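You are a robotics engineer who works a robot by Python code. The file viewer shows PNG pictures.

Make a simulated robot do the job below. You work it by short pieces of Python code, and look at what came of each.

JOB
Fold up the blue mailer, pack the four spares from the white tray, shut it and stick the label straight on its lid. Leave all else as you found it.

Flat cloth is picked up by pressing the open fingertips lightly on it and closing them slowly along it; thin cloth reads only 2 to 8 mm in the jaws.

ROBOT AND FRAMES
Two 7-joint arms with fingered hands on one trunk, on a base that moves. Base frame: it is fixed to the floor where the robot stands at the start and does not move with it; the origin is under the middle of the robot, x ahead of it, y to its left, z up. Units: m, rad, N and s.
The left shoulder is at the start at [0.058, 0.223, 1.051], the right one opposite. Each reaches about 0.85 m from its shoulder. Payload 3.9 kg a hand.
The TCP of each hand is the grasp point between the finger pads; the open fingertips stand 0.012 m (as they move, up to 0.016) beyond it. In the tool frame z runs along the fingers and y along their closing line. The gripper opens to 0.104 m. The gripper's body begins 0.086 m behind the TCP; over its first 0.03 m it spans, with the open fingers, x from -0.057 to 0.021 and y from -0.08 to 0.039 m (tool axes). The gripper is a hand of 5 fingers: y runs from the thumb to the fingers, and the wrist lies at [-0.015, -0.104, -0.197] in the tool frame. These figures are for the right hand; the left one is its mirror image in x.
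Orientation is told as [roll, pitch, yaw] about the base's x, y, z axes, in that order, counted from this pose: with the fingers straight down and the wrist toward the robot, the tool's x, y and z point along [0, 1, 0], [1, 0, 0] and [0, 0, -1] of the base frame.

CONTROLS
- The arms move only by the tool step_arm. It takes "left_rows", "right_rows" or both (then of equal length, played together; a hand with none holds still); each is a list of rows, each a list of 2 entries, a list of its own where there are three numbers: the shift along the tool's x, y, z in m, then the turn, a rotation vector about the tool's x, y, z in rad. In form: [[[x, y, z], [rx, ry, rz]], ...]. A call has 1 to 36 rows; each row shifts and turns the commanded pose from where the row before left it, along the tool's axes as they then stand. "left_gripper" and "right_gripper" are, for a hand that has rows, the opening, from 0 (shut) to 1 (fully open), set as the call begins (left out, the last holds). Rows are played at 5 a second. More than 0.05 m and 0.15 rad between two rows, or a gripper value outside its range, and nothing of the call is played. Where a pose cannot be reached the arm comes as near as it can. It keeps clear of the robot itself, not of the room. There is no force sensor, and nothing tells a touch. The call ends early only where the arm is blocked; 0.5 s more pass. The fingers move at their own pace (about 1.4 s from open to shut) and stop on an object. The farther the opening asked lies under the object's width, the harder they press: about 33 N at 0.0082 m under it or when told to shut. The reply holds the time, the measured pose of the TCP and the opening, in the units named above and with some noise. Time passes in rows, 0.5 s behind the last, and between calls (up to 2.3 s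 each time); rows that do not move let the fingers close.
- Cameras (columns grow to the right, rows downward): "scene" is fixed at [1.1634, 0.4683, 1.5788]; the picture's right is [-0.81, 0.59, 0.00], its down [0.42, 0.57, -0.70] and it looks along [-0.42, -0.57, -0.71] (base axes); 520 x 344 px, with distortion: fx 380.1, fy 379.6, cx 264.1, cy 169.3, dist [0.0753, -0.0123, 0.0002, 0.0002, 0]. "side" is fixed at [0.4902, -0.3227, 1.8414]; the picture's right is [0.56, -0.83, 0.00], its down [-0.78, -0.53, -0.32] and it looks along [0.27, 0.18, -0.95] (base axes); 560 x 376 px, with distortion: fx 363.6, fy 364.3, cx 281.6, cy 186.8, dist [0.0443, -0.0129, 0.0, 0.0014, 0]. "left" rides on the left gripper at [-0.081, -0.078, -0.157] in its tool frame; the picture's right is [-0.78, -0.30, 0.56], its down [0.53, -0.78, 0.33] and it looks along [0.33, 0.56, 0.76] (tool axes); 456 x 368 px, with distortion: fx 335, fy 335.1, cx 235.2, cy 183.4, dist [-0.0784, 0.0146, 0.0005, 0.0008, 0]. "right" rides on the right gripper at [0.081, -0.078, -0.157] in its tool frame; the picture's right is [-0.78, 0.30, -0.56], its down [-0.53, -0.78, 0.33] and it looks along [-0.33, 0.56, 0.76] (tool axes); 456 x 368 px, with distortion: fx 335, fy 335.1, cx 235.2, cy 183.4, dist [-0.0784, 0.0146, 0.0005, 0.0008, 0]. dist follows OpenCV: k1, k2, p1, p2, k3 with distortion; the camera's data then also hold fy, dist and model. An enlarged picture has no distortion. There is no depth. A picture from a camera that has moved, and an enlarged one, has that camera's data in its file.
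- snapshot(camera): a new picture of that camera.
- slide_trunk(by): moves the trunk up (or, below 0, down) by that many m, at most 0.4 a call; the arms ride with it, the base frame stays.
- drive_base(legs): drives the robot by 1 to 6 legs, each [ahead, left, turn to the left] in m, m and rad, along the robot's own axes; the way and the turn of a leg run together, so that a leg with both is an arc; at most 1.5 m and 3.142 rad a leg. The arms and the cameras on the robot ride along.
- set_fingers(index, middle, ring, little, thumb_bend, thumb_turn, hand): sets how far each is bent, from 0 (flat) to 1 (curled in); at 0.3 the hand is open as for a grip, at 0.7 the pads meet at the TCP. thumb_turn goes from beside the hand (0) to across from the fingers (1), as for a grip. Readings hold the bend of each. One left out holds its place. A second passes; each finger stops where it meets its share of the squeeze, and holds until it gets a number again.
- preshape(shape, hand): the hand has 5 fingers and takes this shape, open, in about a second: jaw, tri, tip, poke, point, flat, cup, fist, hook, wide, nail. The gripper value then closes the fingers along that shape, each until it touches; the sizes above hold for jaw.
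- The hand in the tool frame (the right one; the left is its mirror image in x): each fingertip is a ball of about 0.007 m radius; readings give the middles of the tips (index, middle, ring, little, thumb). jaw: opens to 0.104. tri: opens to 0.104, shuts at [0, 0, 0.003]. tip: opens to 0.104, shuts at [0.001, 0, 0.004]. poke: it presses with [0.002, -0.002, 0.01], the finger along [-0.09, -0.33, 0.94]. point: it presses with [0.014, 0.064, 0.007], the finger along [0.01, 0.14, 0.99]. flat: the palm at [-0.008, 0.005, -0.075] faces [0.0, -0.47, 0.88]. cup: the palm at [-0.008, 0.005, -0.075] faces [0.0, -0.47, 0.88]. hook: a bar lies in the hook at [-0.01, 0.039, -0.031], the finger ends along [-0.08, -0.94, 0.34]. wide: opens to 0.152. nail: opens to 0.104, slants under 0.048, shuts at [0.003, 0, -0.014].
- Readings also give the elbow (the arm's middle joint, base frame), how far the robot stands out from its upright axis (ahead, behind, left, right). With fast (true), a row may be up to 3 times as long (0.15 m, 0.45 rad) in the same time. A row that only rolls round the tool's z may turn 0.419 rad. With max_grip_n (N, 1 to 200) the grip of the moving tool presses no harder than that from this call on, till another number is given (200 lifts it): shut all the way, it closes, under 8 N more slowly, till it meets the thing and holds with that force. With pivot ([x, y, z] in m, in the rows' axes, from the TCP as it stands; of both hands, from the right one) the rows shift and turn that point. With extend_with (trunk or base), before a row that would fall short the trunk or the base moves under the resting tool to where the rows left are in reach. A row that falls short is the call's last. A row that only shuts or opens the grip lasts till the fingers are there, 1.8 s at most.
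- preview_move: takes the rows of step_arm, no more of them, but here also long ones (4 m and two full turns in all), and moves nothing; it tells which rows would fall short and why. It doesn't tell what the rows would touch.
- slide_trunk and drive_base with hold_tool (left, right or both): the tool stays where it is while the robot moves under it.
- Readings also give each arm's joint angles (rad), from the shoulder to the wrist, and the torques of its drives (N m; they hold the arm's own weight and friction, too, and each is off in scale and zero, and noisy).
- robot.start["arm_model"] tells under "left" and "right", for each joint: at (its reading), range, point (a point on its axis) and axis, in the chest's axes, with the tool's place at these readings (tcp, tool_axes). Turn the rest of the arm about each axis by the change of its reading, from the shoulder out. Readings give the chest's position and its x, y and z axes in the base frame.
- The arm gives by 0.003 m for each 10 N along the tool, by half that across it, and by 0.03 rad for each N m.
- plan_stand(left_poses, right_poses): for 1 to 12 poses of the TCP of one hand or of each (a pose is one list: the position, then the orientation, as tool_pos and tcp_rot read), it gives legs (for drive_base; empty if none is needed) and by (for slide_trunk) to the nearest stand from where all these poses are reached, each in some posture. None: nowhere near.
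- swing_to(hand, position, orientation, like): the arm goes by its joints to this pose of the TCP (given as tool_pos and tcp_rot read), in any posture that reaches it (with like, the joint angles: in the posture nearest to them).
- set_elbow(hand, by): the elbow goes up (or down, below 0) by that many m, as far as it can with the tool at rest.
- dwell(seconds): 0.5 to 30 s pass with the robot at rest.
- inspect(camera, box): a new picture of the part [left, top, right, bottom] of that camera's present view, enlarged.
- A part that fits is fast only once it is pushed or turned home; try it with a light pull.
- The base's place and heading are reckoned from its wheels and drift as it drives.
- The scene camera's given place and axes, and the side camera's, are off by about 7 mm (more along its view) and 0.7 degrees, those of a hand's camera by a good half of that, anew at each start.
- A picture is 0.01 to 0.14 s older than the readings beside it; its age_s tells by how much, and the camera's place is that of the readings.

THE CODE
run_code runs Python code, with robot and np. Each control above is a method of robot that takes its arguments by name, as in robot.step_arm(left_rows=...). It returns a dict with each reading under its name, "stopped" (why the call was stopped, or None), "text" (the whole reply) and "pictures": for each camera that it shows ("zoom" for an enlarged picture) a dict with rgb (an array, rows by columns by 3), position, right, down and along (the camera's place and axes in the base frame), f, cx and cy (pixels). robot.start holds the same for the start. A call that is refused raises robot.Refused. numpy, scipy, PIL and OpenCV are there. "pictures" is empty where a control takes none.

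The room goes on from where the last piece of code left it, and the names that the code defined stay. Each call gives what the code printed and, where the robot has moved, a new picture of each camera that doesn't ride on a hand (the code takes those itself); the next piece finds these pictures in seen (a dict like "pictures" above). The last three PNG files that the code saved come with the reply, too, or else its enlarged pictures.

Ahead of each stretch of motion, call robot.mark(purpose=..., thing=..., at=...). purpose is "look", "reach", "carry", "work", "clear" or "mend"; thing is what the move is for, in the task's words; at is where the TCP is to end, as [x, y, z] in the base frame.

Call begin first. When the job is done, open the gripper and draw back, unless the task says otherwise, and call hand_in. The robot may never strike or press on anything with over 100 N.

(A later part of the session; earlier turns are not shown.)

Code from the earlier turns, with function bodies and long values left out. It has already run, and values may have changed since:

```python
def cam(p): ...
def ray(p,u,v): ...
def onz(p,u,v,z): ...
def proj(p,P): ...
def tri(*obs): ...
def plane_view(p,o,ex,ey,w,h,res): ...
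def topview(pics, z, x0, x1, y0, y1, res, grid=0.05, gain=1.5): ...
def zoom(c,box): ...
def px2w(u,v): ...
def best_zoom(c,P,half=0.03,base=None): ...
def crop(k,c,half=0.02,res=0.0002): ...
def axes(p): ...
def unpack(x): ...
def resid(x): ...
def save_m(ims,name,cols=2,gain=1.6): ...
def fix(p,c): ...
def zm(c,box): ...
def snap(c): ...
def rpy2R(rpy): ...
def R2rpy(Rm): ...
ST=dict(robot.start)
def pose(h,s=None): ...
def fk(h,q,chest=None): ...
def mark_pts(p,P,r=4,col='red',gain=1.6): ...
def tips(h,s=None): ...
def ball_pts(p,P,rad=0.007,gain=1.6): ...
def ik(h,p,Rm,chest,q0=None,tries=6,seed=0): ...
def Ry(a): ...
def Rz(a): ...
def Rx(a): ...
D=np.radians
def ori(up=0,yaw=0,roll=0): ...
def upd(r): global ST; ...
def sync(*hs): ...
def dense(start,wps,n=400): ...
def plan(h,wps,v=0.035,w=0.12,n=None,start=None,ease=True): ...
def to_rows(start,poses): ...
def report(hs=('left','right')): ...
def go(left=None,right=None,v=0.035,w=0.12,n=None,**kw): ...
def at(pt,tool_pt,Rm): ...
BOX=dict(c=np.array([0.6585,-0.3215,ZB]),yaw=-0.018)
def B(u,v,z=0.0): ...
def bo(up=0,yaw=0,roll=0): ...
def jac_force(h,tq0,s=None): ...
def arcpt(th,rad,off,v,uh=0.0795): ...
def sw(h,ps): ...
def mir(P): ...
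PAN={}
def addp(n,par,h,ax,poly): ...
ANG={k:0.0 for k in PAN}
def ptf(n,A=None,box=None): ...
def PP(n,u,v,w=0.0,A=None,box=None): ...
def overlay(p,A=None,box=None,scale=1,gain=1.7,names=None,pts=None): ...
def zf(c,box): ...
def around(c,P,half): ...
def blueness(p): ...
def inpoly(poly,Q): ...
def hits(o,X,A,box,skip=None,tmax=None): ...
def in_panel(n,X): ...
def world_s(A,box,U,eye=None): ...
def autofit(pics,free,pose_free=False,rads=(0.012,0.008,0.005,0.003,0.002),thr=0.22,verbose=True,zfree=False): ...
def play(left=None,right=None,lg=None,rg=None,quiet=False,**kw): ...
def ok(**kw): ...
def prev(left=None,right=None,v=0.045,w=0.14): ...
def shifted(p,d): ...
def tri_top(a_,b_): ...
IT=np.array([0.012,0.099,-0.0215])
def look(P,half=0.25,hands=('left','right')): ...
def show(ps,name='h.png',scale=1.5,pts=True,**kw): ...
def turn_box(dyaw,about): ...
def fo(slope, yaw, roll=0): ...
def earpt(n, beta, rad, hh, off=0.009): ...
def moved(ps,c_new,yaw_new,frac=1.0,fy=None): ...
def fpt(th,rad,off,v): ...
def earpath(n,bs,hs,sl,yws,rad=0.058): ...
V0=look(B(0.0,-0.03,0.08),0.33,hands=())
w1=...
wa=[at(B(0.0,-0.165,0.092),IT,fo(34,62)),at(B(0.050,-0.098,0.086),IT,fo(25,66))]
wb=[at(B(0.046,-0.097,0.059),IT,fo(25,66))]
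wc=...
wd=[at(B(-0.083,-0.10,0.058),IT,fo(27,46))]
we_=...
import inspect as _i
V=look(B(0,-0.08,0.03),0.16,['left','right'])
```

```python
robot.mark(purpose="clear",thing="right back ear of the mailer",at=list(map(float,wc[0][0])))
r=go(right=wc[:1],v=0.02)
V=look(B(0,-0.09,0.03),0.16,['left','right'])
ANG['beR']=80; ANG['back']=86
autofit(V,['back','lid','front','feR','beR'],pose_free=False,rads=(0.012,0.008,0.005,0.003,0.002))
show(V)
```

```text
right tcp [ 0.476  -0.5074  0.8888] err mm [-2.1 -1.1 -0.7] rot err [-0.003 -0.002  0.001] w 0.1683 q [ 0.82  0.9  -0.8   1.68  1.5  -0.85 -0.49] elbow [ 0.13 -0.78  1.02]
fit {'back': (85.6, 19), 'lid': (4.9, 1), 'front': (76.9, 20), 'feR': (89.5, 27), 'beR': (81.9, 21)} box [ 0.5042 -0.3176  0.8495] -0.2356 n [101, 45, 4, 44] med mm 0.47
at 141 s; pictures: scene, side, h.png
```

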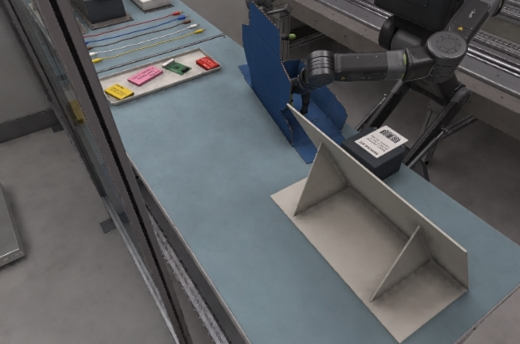

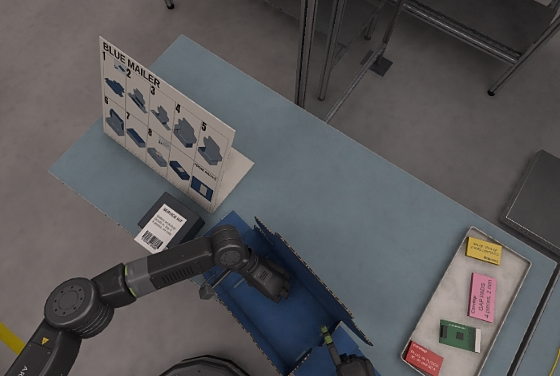

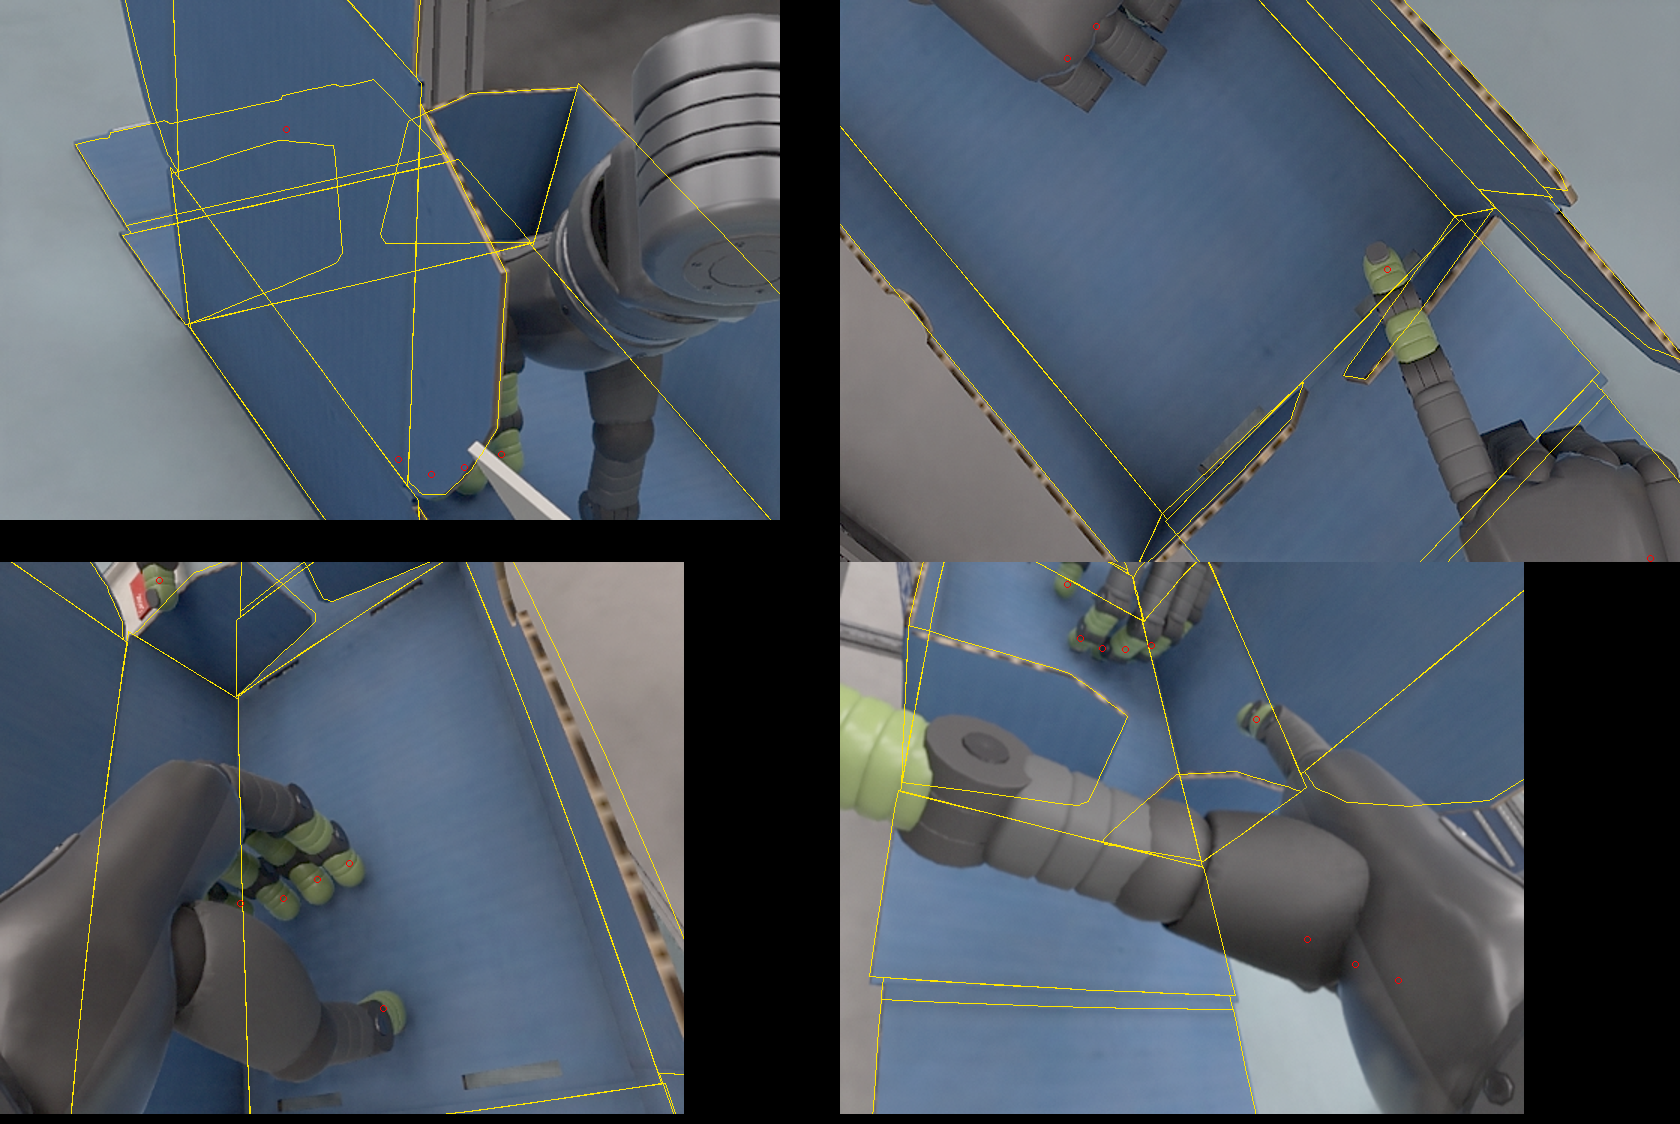

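```python
robot.mark(purpose="work",thing="front wall of the mailer",at=list(map(float,wd[-1][0])))
if ok(right=wc[1:]+wd):
    r=go(right=wc[1:],v=0.04)
    if not r['bad']: r=go(right=wd,v=0.015)
V=look(B(0,-0.09,0.03),0.16,['left','right'])
ANG['front']=89
autofit(V,['back','front','feR','beR'],pose_free=False,rads=(0.012,0.008,0.005,0.003,0.002))
show(V)
```

```text
preview(8): ['every row is in reach']
right tcp [ 0.3033 -0.457   0.862 ] err mm [-0.4 -0.6 -0.7] rot err [-0.001 -0.005  0.   ] w 0.1683 q [ 0.33  1.05 -0.76  2.45  0.43 -0.95  0.66] elbow [ 0.03 -0.81  1.  ]
right tcp [ 0.3298 -0.4575  0.8628] err mm [ 0.6 -0.1  0.1] rot err [-0.002 -0.008  0.007] w 0.1674 q [ 0.4   1.02 -0.77  2.37  0.51 -0.93  0.6 ] elbow [ 0.04 -0.8   1.  ]
fit {'back': (85.6, 18), 'front': (94.1, 46), 'feR': (97.9, 13), 'beR': (82.0, 17)} box [ 0.5042 -0.3176  0.8495] -0.2356 n [101, 60, 15, 54] med mm 0.75
at 145 s; pictures: scene, side, h.png
```

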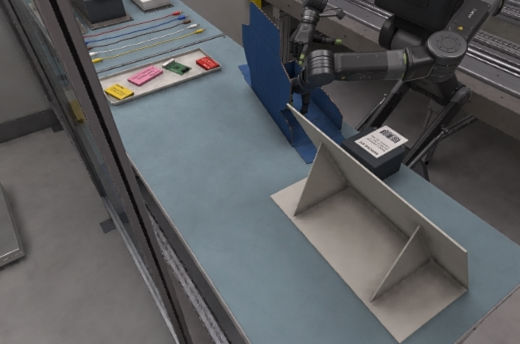

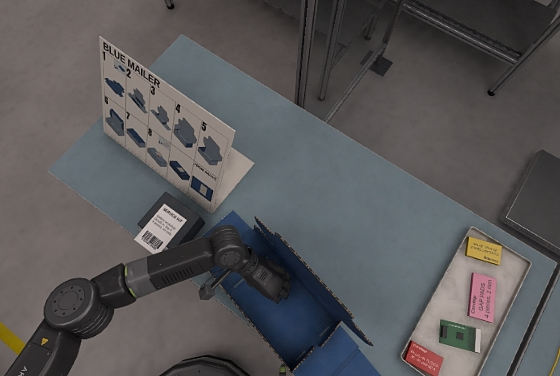

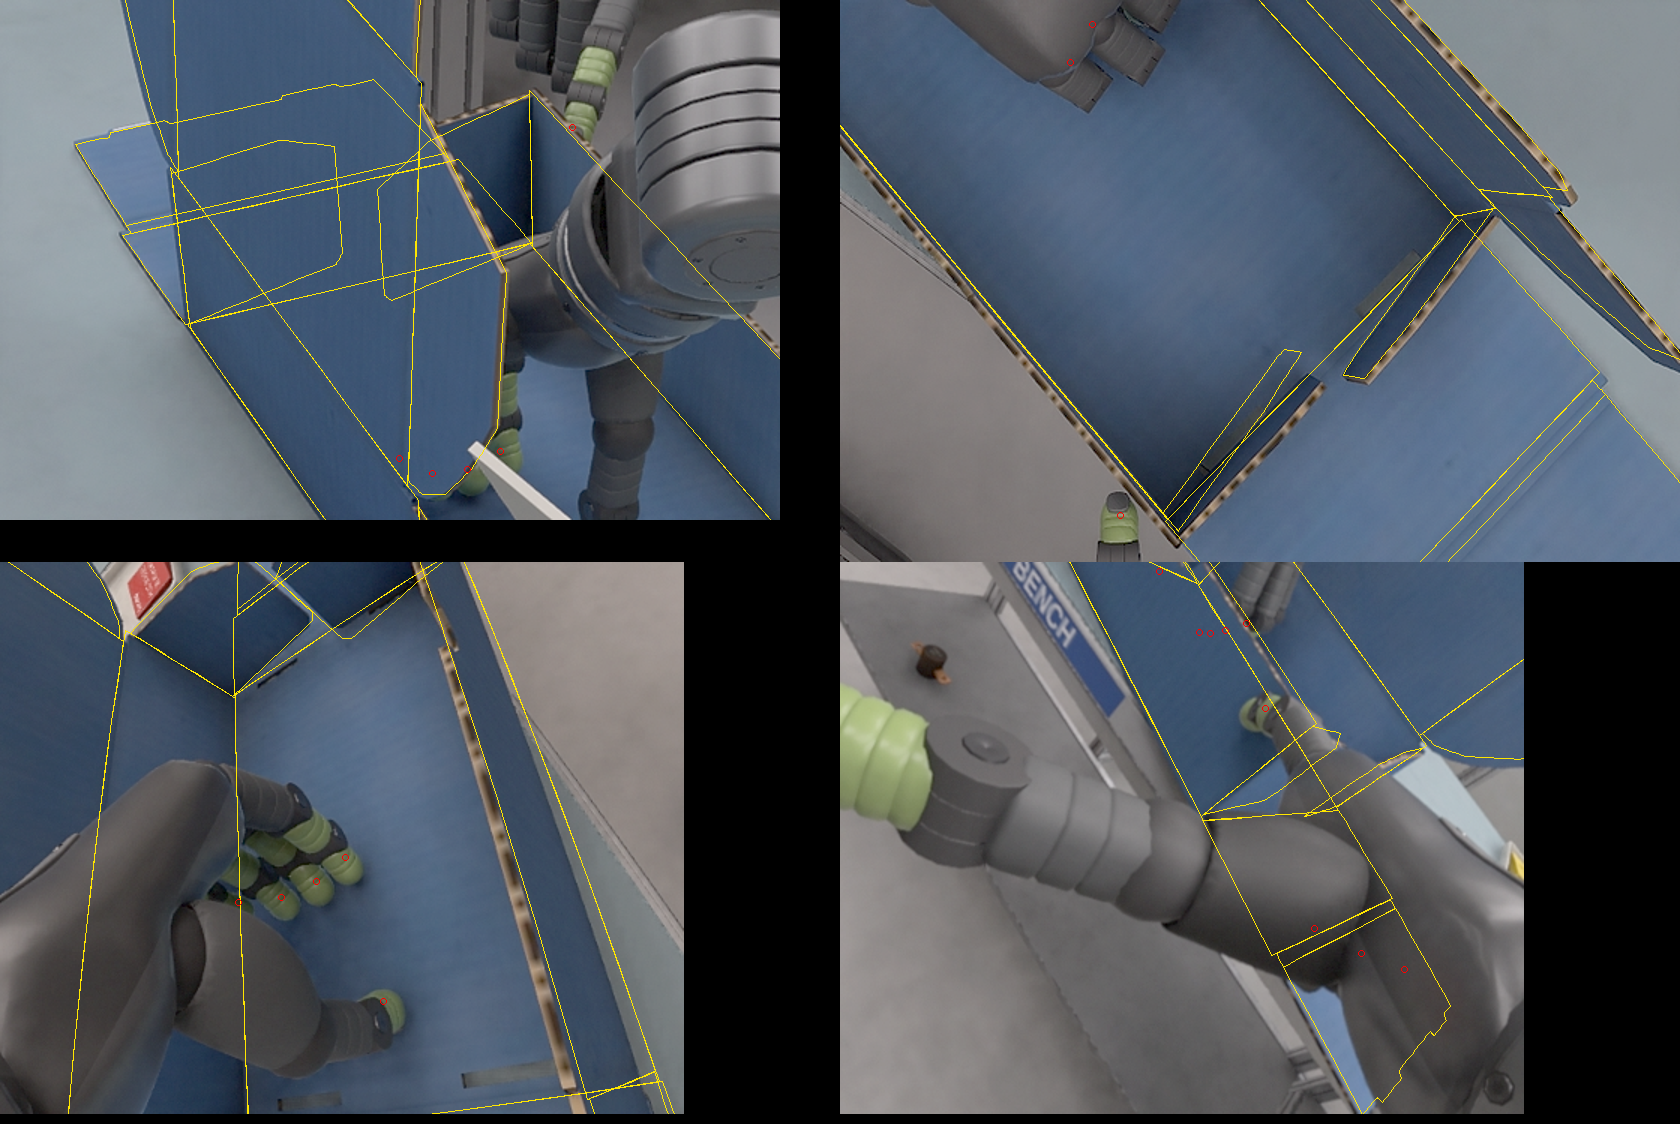

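```python
ANG['feR']=89
robot.mark(purpose="reach",thing="right end flap of the mailer",at=list(map(float,we_[-1][0])))
if ok(right=we_):
    r=go(right=we_[:3],v=0.035)
V=look(B(-0.03,-0.12,0.03),0.16,['left','right'])
ANG['front']=87
autofit(V,['back','front','feR','beR'],pose_free=True,rads=(0.005,0.003,0.002))
show(V)
```

```text
preview(6): ['every row is in reach']
right tcp [ 0.286  -0.5227  0.7748] err mm [-0.  -3.5 -2.3] rot err [0.001 0.003 0.003] w 0.1682 q [-0.07  1.11 -0.67  2.32 -0.05 -0.75  1.01] elbow [-0.03 -0.82  1.  ]
fit {'back': (87.0, 6), 'front': (86.8, 11), 'feR': (91.0, 6), 'beR': (81.9, 23)} box [ 0.5075 -0.3179  0.8495] -0.2499 n [80, 38, 29, 37] med mm 0.52
at 147 s; pictures: scene, side, h.png
```

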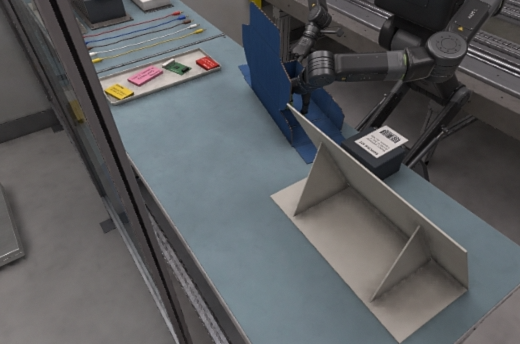

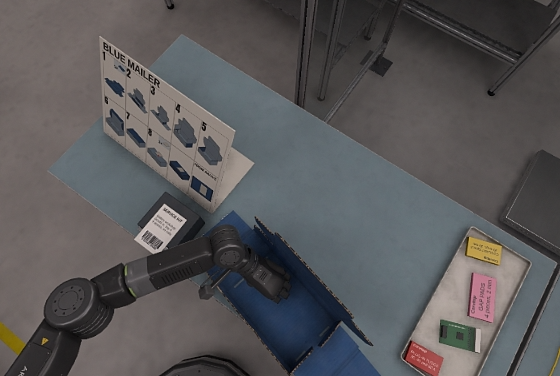

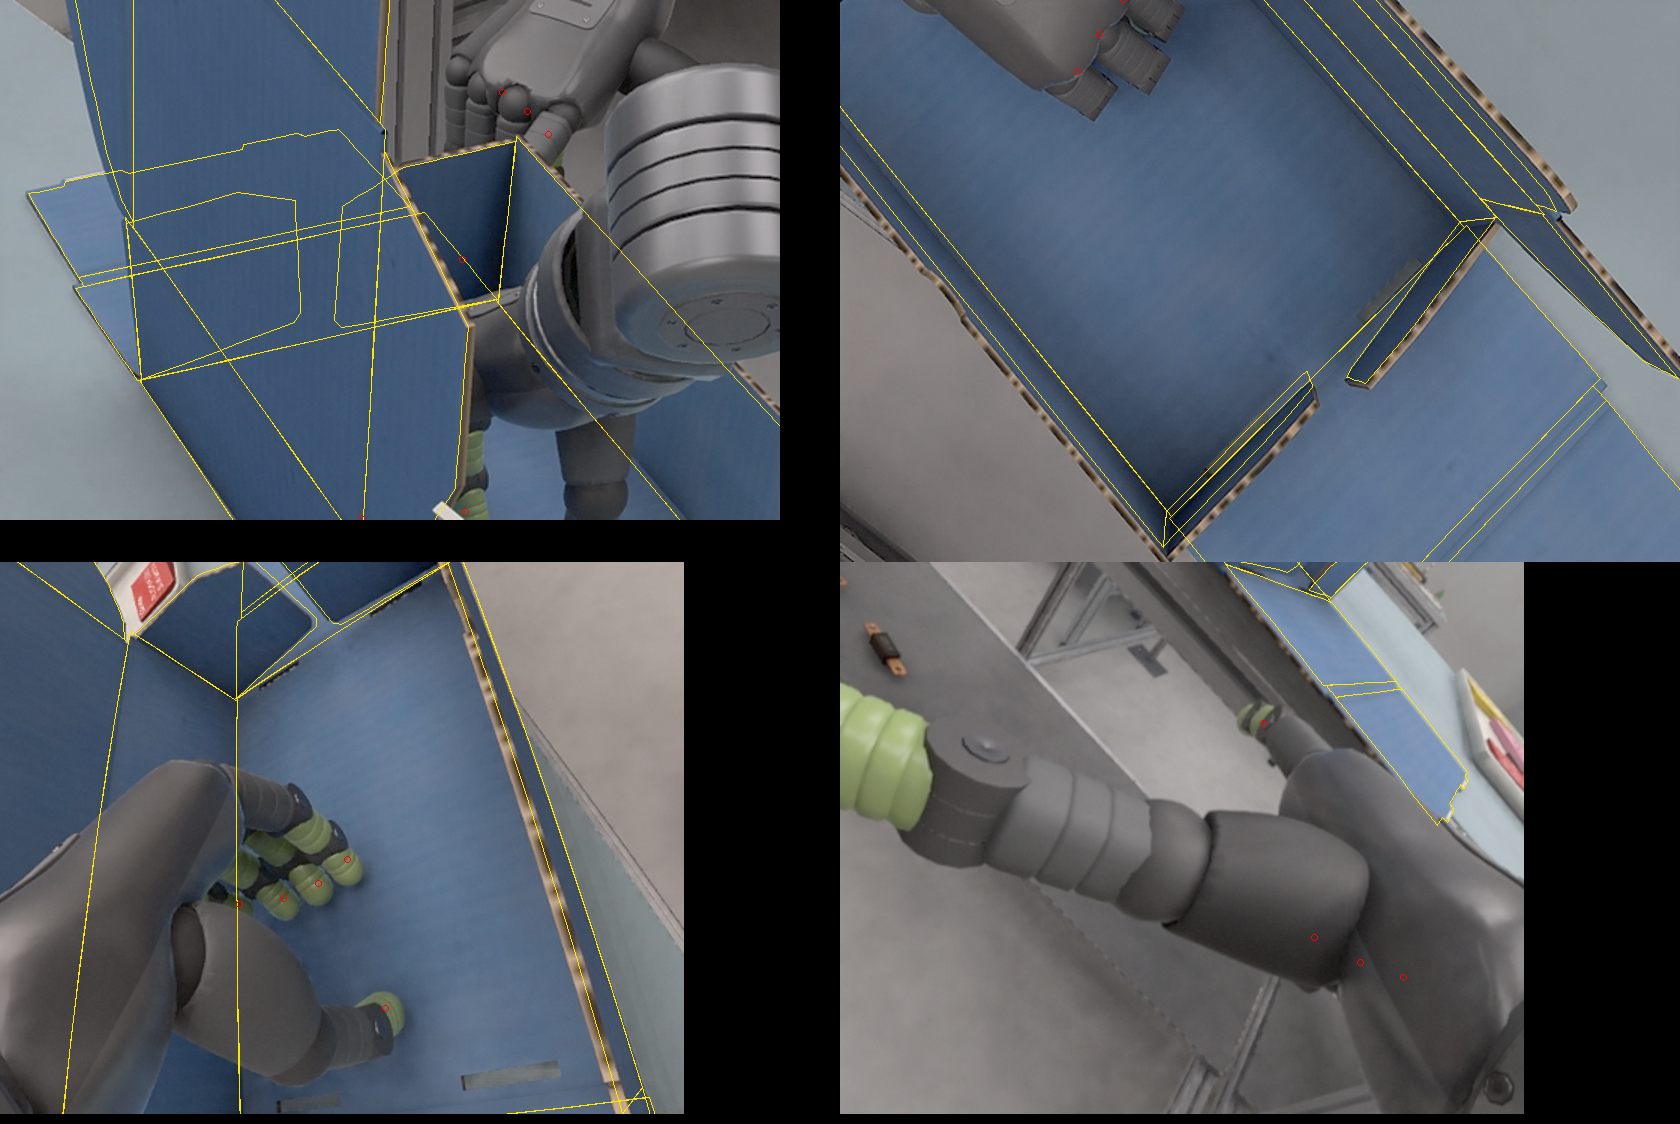

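```python
def endpt(phi,u,rad=0.062,off=0.009,s=-1):
    c,sn=np.cos(D(phi)),np.sin(D(phi))
    return B(u,s*(0.1235+rad*c+off*sn),rad*sn-off*c)
PH=[0,15,30,45,60,75,90]; UU=[-0.062,-0.060,-0.058,-0.052,-0.040,-0.032,-0.030]; HD=[32,34,40,50,62,72,78]
wl0=[at(B(-0.062,-0.186,-0.026),IT,fo(25,32))]
wl=[at(endpt(p,u),IT,fo(25,hd)) for p,u,hd in zip(PH,UU,HD)]
print(np.round(B(-0.062,-0.186,-0.026),4),[round(sw('right',w),3) for w in wl])
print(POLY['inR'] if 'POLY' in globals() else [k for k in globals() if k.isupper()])
if ok(right=wl0+wl):
    robot.mark(purpose="work",thing="right end flap of the mailer",at=list(map(float,wl[4][0])))
    r=go(right=wl0+wl[:5],v=0.02,w=0.08)
V=look(B(-0.0,-0.14,0.05),0.16,['left','right'])
ANG['outR']=58
autofit(V,['back','front','outR','beR'],pose_free=False,rads=(0.008,0.005,0.003,0.002))
show(V)
```

```text
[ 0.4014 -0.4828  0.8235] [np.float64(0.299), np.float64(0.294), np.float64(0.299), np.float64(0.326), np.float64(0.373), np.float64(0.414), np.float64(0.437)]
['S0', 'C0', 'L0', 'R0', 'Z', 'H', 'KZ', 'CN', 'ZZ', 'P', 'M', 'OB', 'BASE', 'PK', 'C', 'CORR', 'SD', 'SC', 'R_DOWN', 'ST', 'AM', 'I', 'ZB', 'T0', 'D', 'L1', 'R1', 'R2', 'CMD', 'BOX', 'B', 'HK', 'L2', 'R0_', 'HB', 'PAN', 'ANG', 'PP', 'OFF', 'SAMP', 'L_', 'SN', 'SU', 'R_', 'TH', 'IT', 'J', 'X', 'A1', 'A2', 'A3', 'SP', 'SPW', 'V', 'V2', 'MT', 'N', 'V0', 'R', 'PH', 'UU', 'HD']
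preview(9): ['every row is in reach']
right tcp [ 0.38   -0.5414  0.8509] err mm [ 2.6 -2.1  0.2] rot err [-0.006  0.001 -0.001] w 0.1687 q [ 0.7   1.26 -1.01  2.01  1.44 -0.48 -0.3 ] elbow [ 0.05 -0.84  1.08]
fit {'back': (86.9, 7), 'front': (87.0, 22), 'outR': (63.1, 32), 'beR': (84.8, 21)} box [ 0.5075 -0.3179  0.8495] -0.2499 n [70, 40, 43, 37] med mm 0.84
at 150 s; pictures: scene, side, h.png
```

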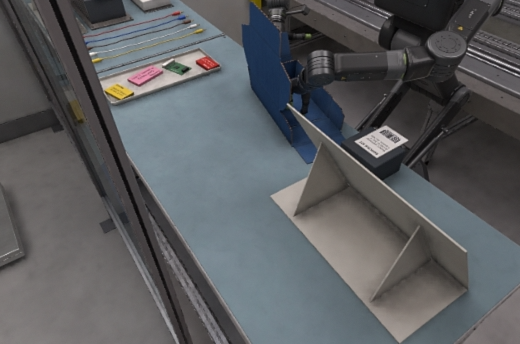

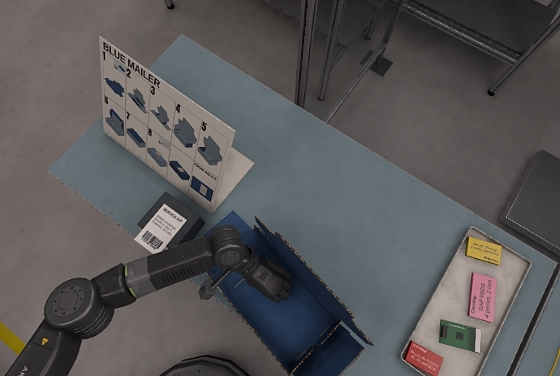

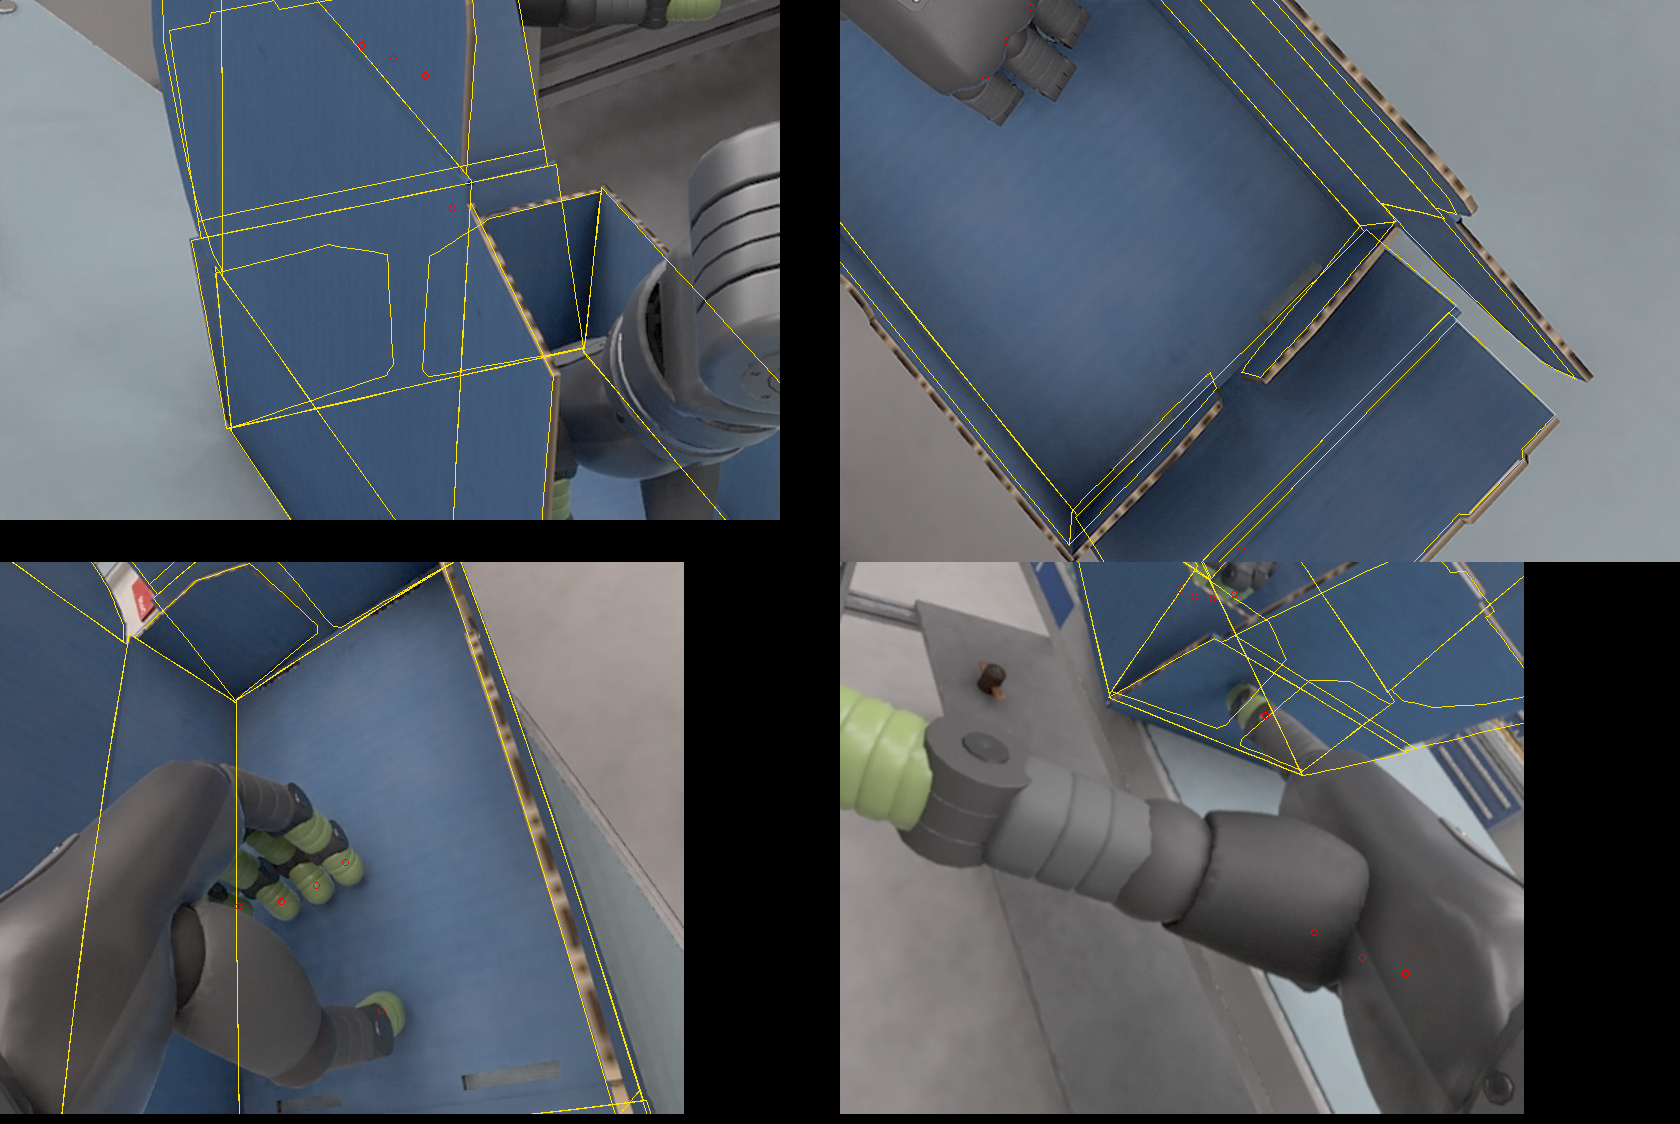

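```python
robot.mark(purpose="work",thing="right end flap of the mailer",at=list(map(float,wl[-1][0])))
r=go(right=wl[5:],v=0.015,w=0.08)
V=look(B(-0.0,-0.12,0.06),0.14,['left','right'])
ANG['outR']=88; ANG['beR']=89; ANG['feR']=90
autofit(V,['back','front','outR','beR','feR','lid'],pose_free=False,rads=(0.004,0.003,0.002))
show(V)
for k in ['outR','brR','inR','beR','feR','lid','dR','tuck']: print(k,PAN[k])
```

```text
right tcp [ 0.4182 -0.5269  0.8646] err mm [ 1.4 -2.7  1.1] rot err [ 0.007 -0.003 -0.002] w 0.1708 q [ 0.83  1.08 -0.97  1.74  1.86 -0.77 -0.86] elbow [ 0.1  -0.81  1.05]
fit {'back': (85.9, 14), 'front': (87.1, 35), 'outR': (90.9, 4), 'beR': (89.0, 8), 'feR': (98.3, 5), 'lid': (6.1, 1)} box [ 0.5075 -0.3179  0.8495] -0.2499 n [78, 15, 21, 32] med mm 0.54
outR {'par': 'floor', 'h': array([ 0.    , -0.1235,  0.    ]), 'ax': array([-1.,  0.,  0.]), 'poly': array([[-0.08  , -0.1235],
       [-0.08  , -0.199 ],
       [ 0.08  , -0.199 ],
       [ 0.08  , -0.1235]])}
brR {'par': 'outR', 'h': array([ 0.   , -0.199,  0.   ]), 'ax': array([-1.,  0.,  0.]), 'poly': array([[-0.076, -0.199],
       [-0.076, -0.206],
       [ 0.076, -0.206],
       [ 0.076, -0.199]])}
inR {'par': 'brR', 'h': array([ 0.   , -0.206,  0.   ]), 'ax': array([-1.,  0.,  0.]), 'poly': array([[-0.076 , -0.206 ],
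       [-0.0735, -0.279 ],
       [-0.057 , -0.279 ],
       [-0.055 , -0.2825],
       [-0.029 , -0.2825],
       [-0.027 , -0.279 ],
       [ 0.027 , -0.279 ],
       [ 0.029 , -0.2825],
       [ 0.055 , -0.2825],
       [ 0.057 , -0.279 ],
       [ 0.0735, -0.279 ],
       [ 0.076 , -0.206 ]])}
beR {'par': 'back', 'h': array([ 0.    , -0.1207,  0.    ]), 'ax': array([-1.,  0.,  0.]), 'poly': array([[ 0.081 , -0.1207],
       [ 0.081 , -0.192 ],
       [ 0.085 , -0.1955],
       [ 0.1365, -0.1955],
       [ 0.149 , -0.17  ],
       [ 0.1525, -0.1207]])}
feR {'par': 'front', 'h': array([ 0.    , -0.1207,  0.    ]), 'ax': array([-1.,  0.,  0.]), 'poly': array([[-0.081 , -0.1207],
       [-0.081 , -0.192 ],
       [-0.085 , -0.1955],
       [-0.1365, -0.1955],
       [-0.149 , -0.17  ],
       [-0.1525, -0.1207]])}
lid {'par': 'back', 'h': array([0.1555, 0.    , 0.    ]), 'ax': array([ 0., -1.,  0.]), 'poly': array([[ 0.1555,  0.112 ],
       [ 0.31  ,  0.112 ],
       [ 0.31  , -0.112 ],
       [ 0.1555, -0.112 ]])}
dR {'par': 'lid', 'h': array([ 0.   , -0.112,  0.   ]), 'ax': array([-1.,  0.,  0.]), 'poly': array([[ 0.158 , -0.112 ],
       [ 0.16  , -0.124 ],
       [ 0.172 , -0.142 ],
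       [ 0.195 , -0.161 ],
       [ 0.222 , -0.178 ],
       [ 0.2795, -0.178 ],
       [ 0.303 , -0.112 ]])}
tuck {'par': 'lid', 'h': array([0.31, 0.  , 0.  ]), 'ax': array([ 0., -1.,  0.]), 'poly': array([[ 0.31 ,  0.108],
       [ 0.354,  0.108],
       [ 0.371,  0.101],
       [ 0.378,  0.084],
       [ 0.378, -0.084],
       [ 0.371, -0.101],
       [ 0.354, -0.108],
       [ 0.31 , -0.108]])}
at 152 s; pictures: scene, side, h.png
```

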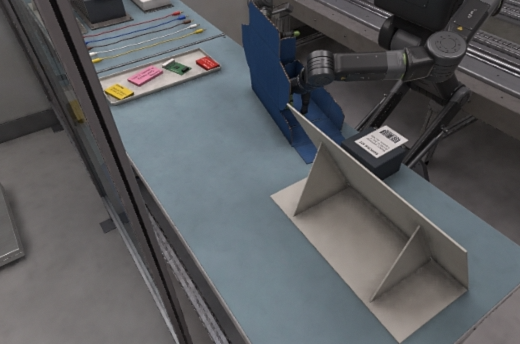

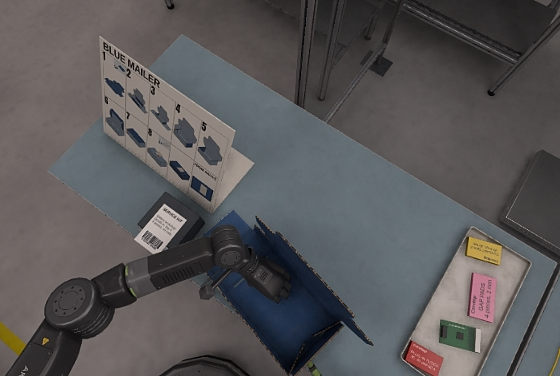

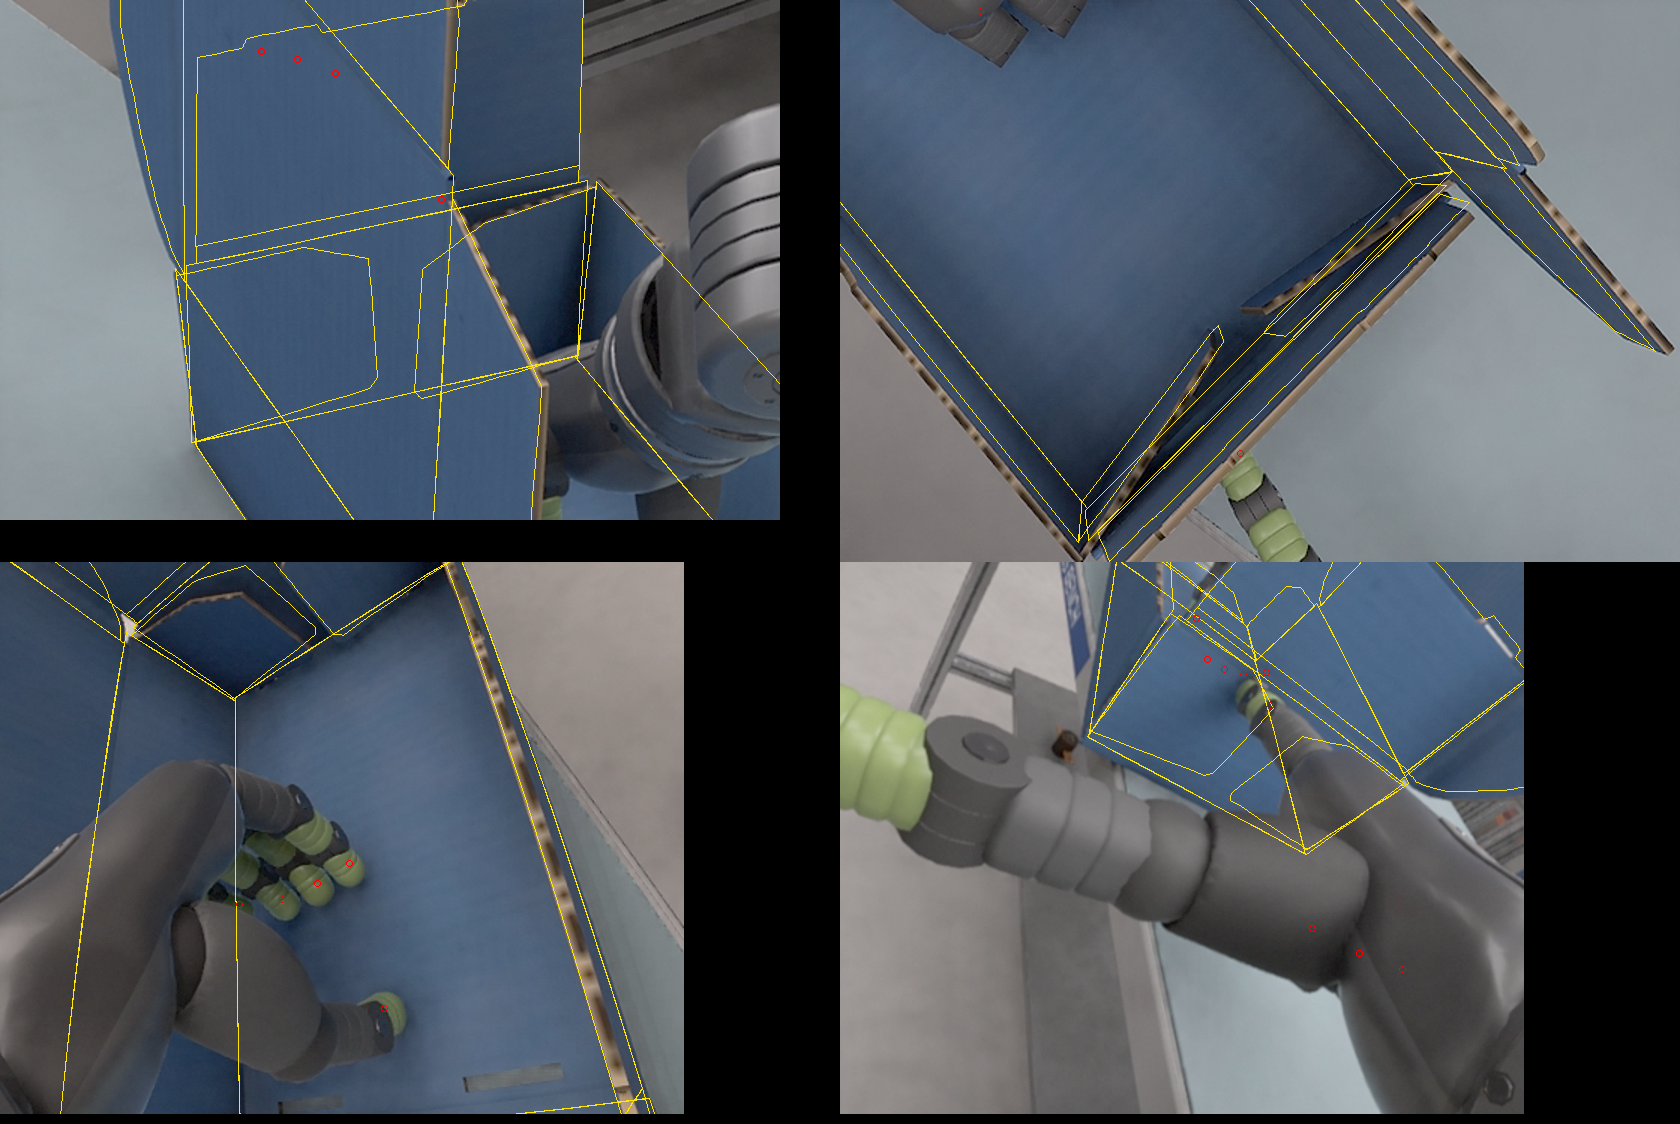

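```python
print([k for k in ST if 'right' in k]); 
def Binv(X): return Rz(-BOX['yaw'])@(np.array(X)-BOX['c'])
print(Binv(pose('right')[0]))
UT=-0.012
def jawpose(v,h,p,which='F',g=0.5,s=-1,u=None):
    # s=-1: right end (right hand), s=+1: left end (left hand); v is given for the right end and mirrored
    u=UT if u is None else u
    R=bo(p,-s*90); y=0.007+0.052*g
    tp={'F':(0,y,0.006),'T':(0,-y-0.001,0.004),'C':(0,0,0)}[which]
    return at(B(u,-s*v,h),tp,R)
w0=[jawpose(-0.226,0.060,30,'C')]
w1=[jawpose(-0.150,0.116,50),jawpose(-0.1325,0.123,55),jawpose(-0.113,0.125,57),jawpose(-0.134,0.064,55,'T')]
w2=[jawpose(-0.134,0.058,45,'T'),jawpose(-0.134,0.054,30,'T')]
w3=[jawpose(-0.134,0.050,15,'T'),jawpose(-0.134,0.045,0,'T')]
w4=[jawpose(-0.120,0.035,0,'C')]
print([round(sw('right',w),3) for w in w0+w1+w2+w3+w4])
if ok(right=w0+w1+w2+w3+w4):
    robot.mark(purpose="reach",thing="inner panel of the right end wall",at=list(map(float,w0[0][0])))
    r=go(right=w0,v=0.02,w=0.08)
    if not r['bad']:
        r=upd(robot.preshape(shape='jaw',hand='right')); print(r['text'])
V=look(B(-0.0,-0.14,0.06),0.16,['left','right'])
ANG['outR']=66; ANG['beR']=88; ANG['feR']=90
autofit(V,['back','front','outR','beR','feR'],pose_free=False,rads=(0.012,0.008,0.005,0.003,0.002))
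show(V)
```

```text
['right_tool_pos', 'right_tcp_rot', 'right_width', 'right_shape', 'right_bend', 'right_fingertips', 'right_joint angles', 'right_joint torques', 'right_elbow', "right joints allow a turn about the tool's z of", 'right hand out of reach, approached as far as the arm can']
[-0.0348075  -0.22458655  0.0151    ]
[np.float64(0.494), np.float64(0.503), np.float64(0.506), np.float64(0.508), np.float64(0.507), np.float64(0.497), np.float64(0.487), np.float64(0.485), np.float64(0.493), np.float64(0.49)]
preview(16): ['every row is in reach']
right tcp [ 0.4402 -0.5339  0.9093] err mm [ 0.3  0.  -0.2] rot err [-0.004 -0.002 -0.   ] w 0.164 q [ 0.81  0.97 -0.79  1.48  2.24 -1.07 -1.31] elbow [ 0.11 -0.79  1.03]
time: 155.7
left_tool_pos: [0.5217, -0.2642, 0.8639]
left_tcp_rot: [0.003, 0.001, -1.588]
left_width: 0.0459
left_shape: wide
left_bend: [0.52, 0.53, 0.52, 0.52, 0.52, 1.0]
left_fingertips: [[-0.0058, 0.0294, 0.0032], [0.0111, 0.0296, 0.0042], [0.0277, 0.03, -0.0003], [0.0419, 0.0323, -0.012], [-0.0001, -0.0312, 0.0031]]
left_joint angles: [1.319, 0.339, -1.304, 0.984, 1.806, -1.199, -1.077]
left_joint torques: [8.73, 0.55, 1.66, -1.08, -1.16, 0.38, -0.5]
left_elbow: [0.285, 0.0016, 1.0749]
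right_tool_pos: [0.4402, -0.5339, 0.9091]
right_tcp_rot: [-0.006, -0.52, 1.325]
right_width: 0.0942
right_shape: jaw
right_bend: [0.31, 0.36, 0.37, 0.41, 0.34, 0.92]
right_fingertips: [[0.0058, 0.057, 0.0031], [-0.0098, 0.051, 0.0043], [-0.0269, 0.0499, 0.0021], [-0.0426, 0.0467, -0.0141], [0.0052, -0.0608, 0.0015]]
right_joint angles: [0.806, 0.974, -0.789, 1.478, 2.236, -1.068, -1.307]
right_joint torques: [17.45, 5.15, 6.45, 4.73, 0.84, 0.3, 0.03]
right_elbow: [0.1132, -0.7923, 1.0316]
trunk travel left (down, up): [-0.279, 0.112]
robot x, y, heading: [-0.0478, -0.3069, -0.01]
stands out: [0.634, 0.38, 0.388, 0.561]
chest position: [-0.0658, -0.3082, 1.1639]
chest axes: [[0.9988, -0.0134, -0.0465], [0.0134, 0.9999, 0.0013], [0.0465, -0.0019, 0.9989]]
fit {'back': (84.8, 15), 'front': (84.4, 20), 'outR': (68.4, 41), 'beR': (98.6, 14), 'feR': (96.8, 16)} box [ 0.5075 -0.3179  0.8495] -0.2499 n [72, 55, 20, 89] med mm 0.82
at 156 s; pictures: scene, side, h.png
```

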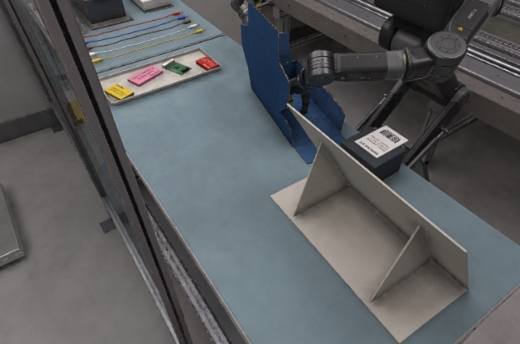

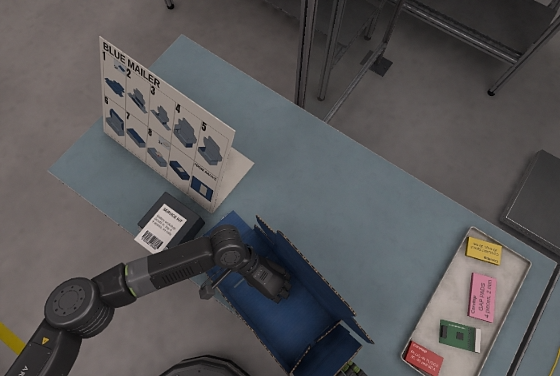

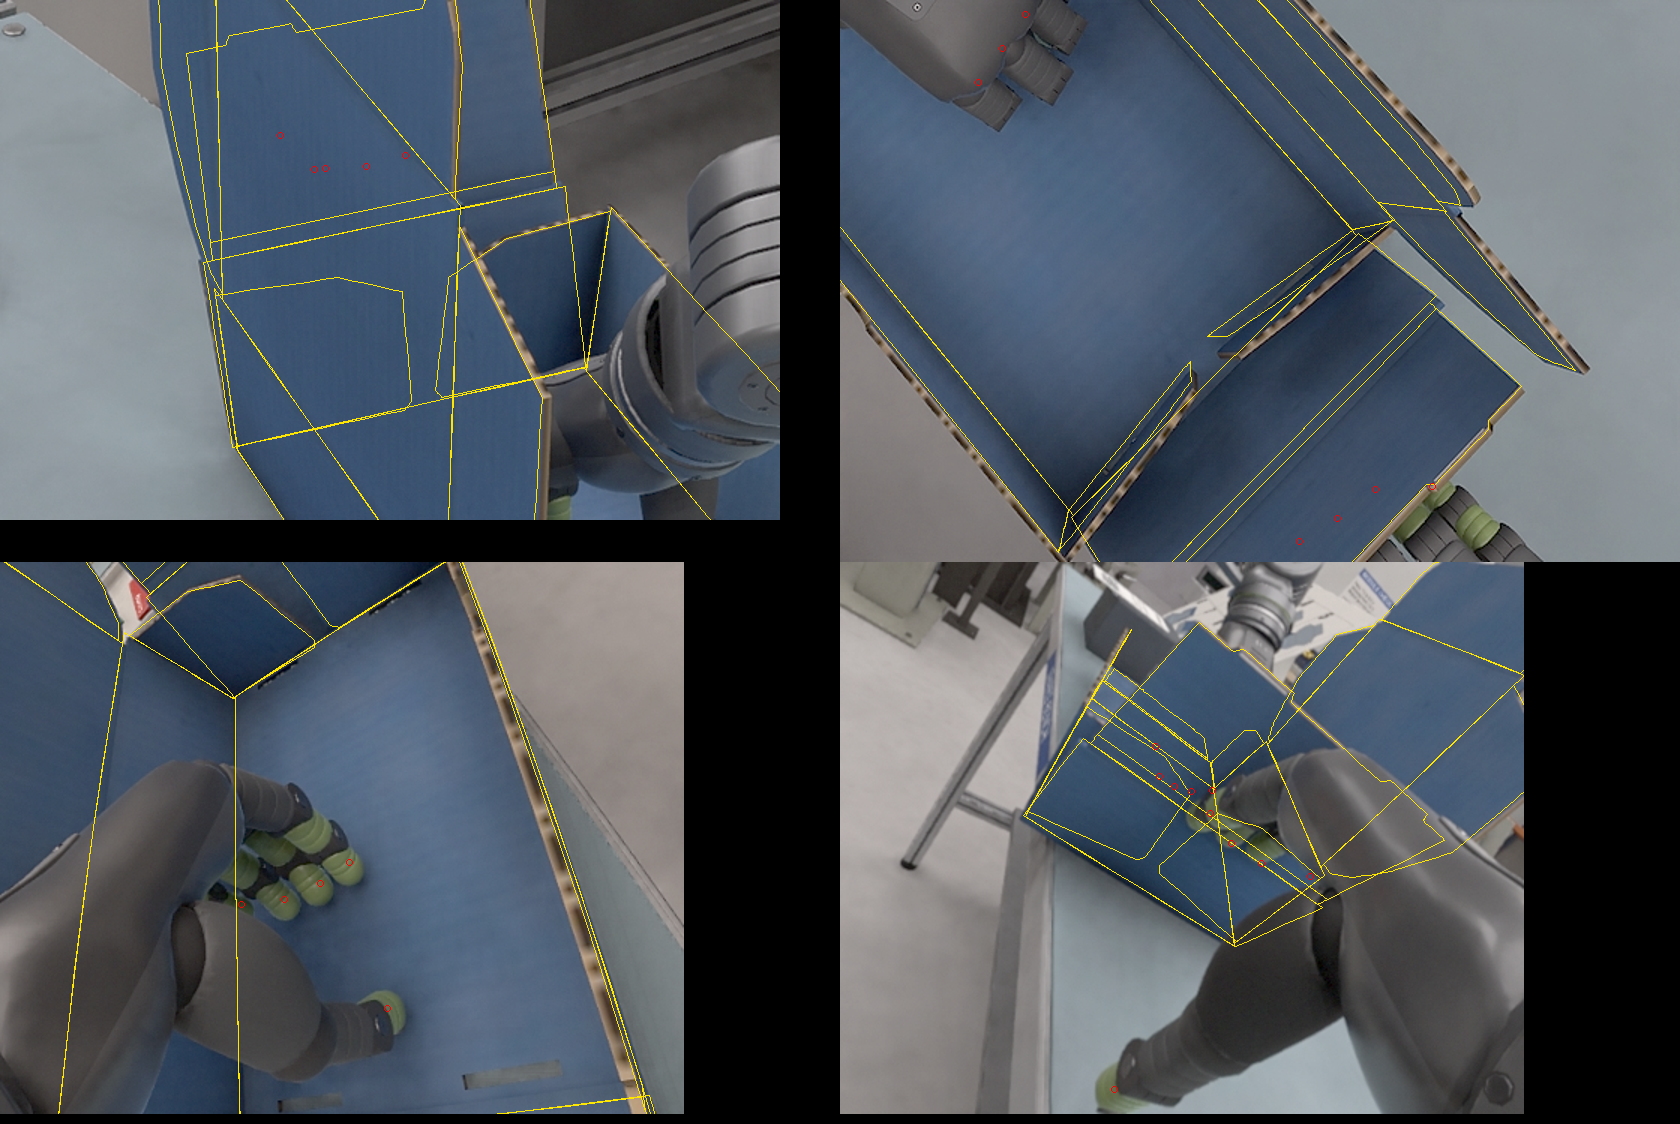

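```python
robot.mark(purpose="work",thing="inner panel of the right end wall",at=list(map(float,w1[-1][0])))
r=go(right=w1,v=0.015,w=0.08,rg=0.5)
V=look(B(-0.0,-0.11,0.06),0.13,['left','right'])
ANG['outR']=89; ANG['brR']=25; ANG['inR']=20; ANG['beR']=100; ANG['feR']=100
autofit(V,['back','front','inR'],pose_free=False,rads=(0.012,0.008,0.005,0.003,0.002))
show(V); print(ST['right_bend'],ST['right_fingertips'])
```

```text
right tcp [ 0.4665 -0.4308  0.9443] err mm [-0.2 -1.8  0.7] rot err [ 0.003 -0.002  0.001] w 0.0517 q [ 0.67  0.68 -0.61  1.41  2.42 -0.99 -1.5 ] elbow [ 0.14 -0.73  0.96]
fit {'back': (84.6, 18), 'front': (84.2, 18), 'inR': (26.8, 30)} box [ 0.5075 -0.3179  0.8495] -0.2499 n [81, 46, 5, 47] med mm 0.9
[0.5, 0.51, 0.5, 0.5, 0.5, 1.0] [[0.0075, 0.0344, 0.0043], [-0.0105, 0.0329, 0.0044], [-0.0276, 0.0329, 0.0], [-0.0422, 0.0355, -0.0116], [0.0001, -0.0338, 0.0026]]
at 159 s; pictures: scene, side, h.png
```

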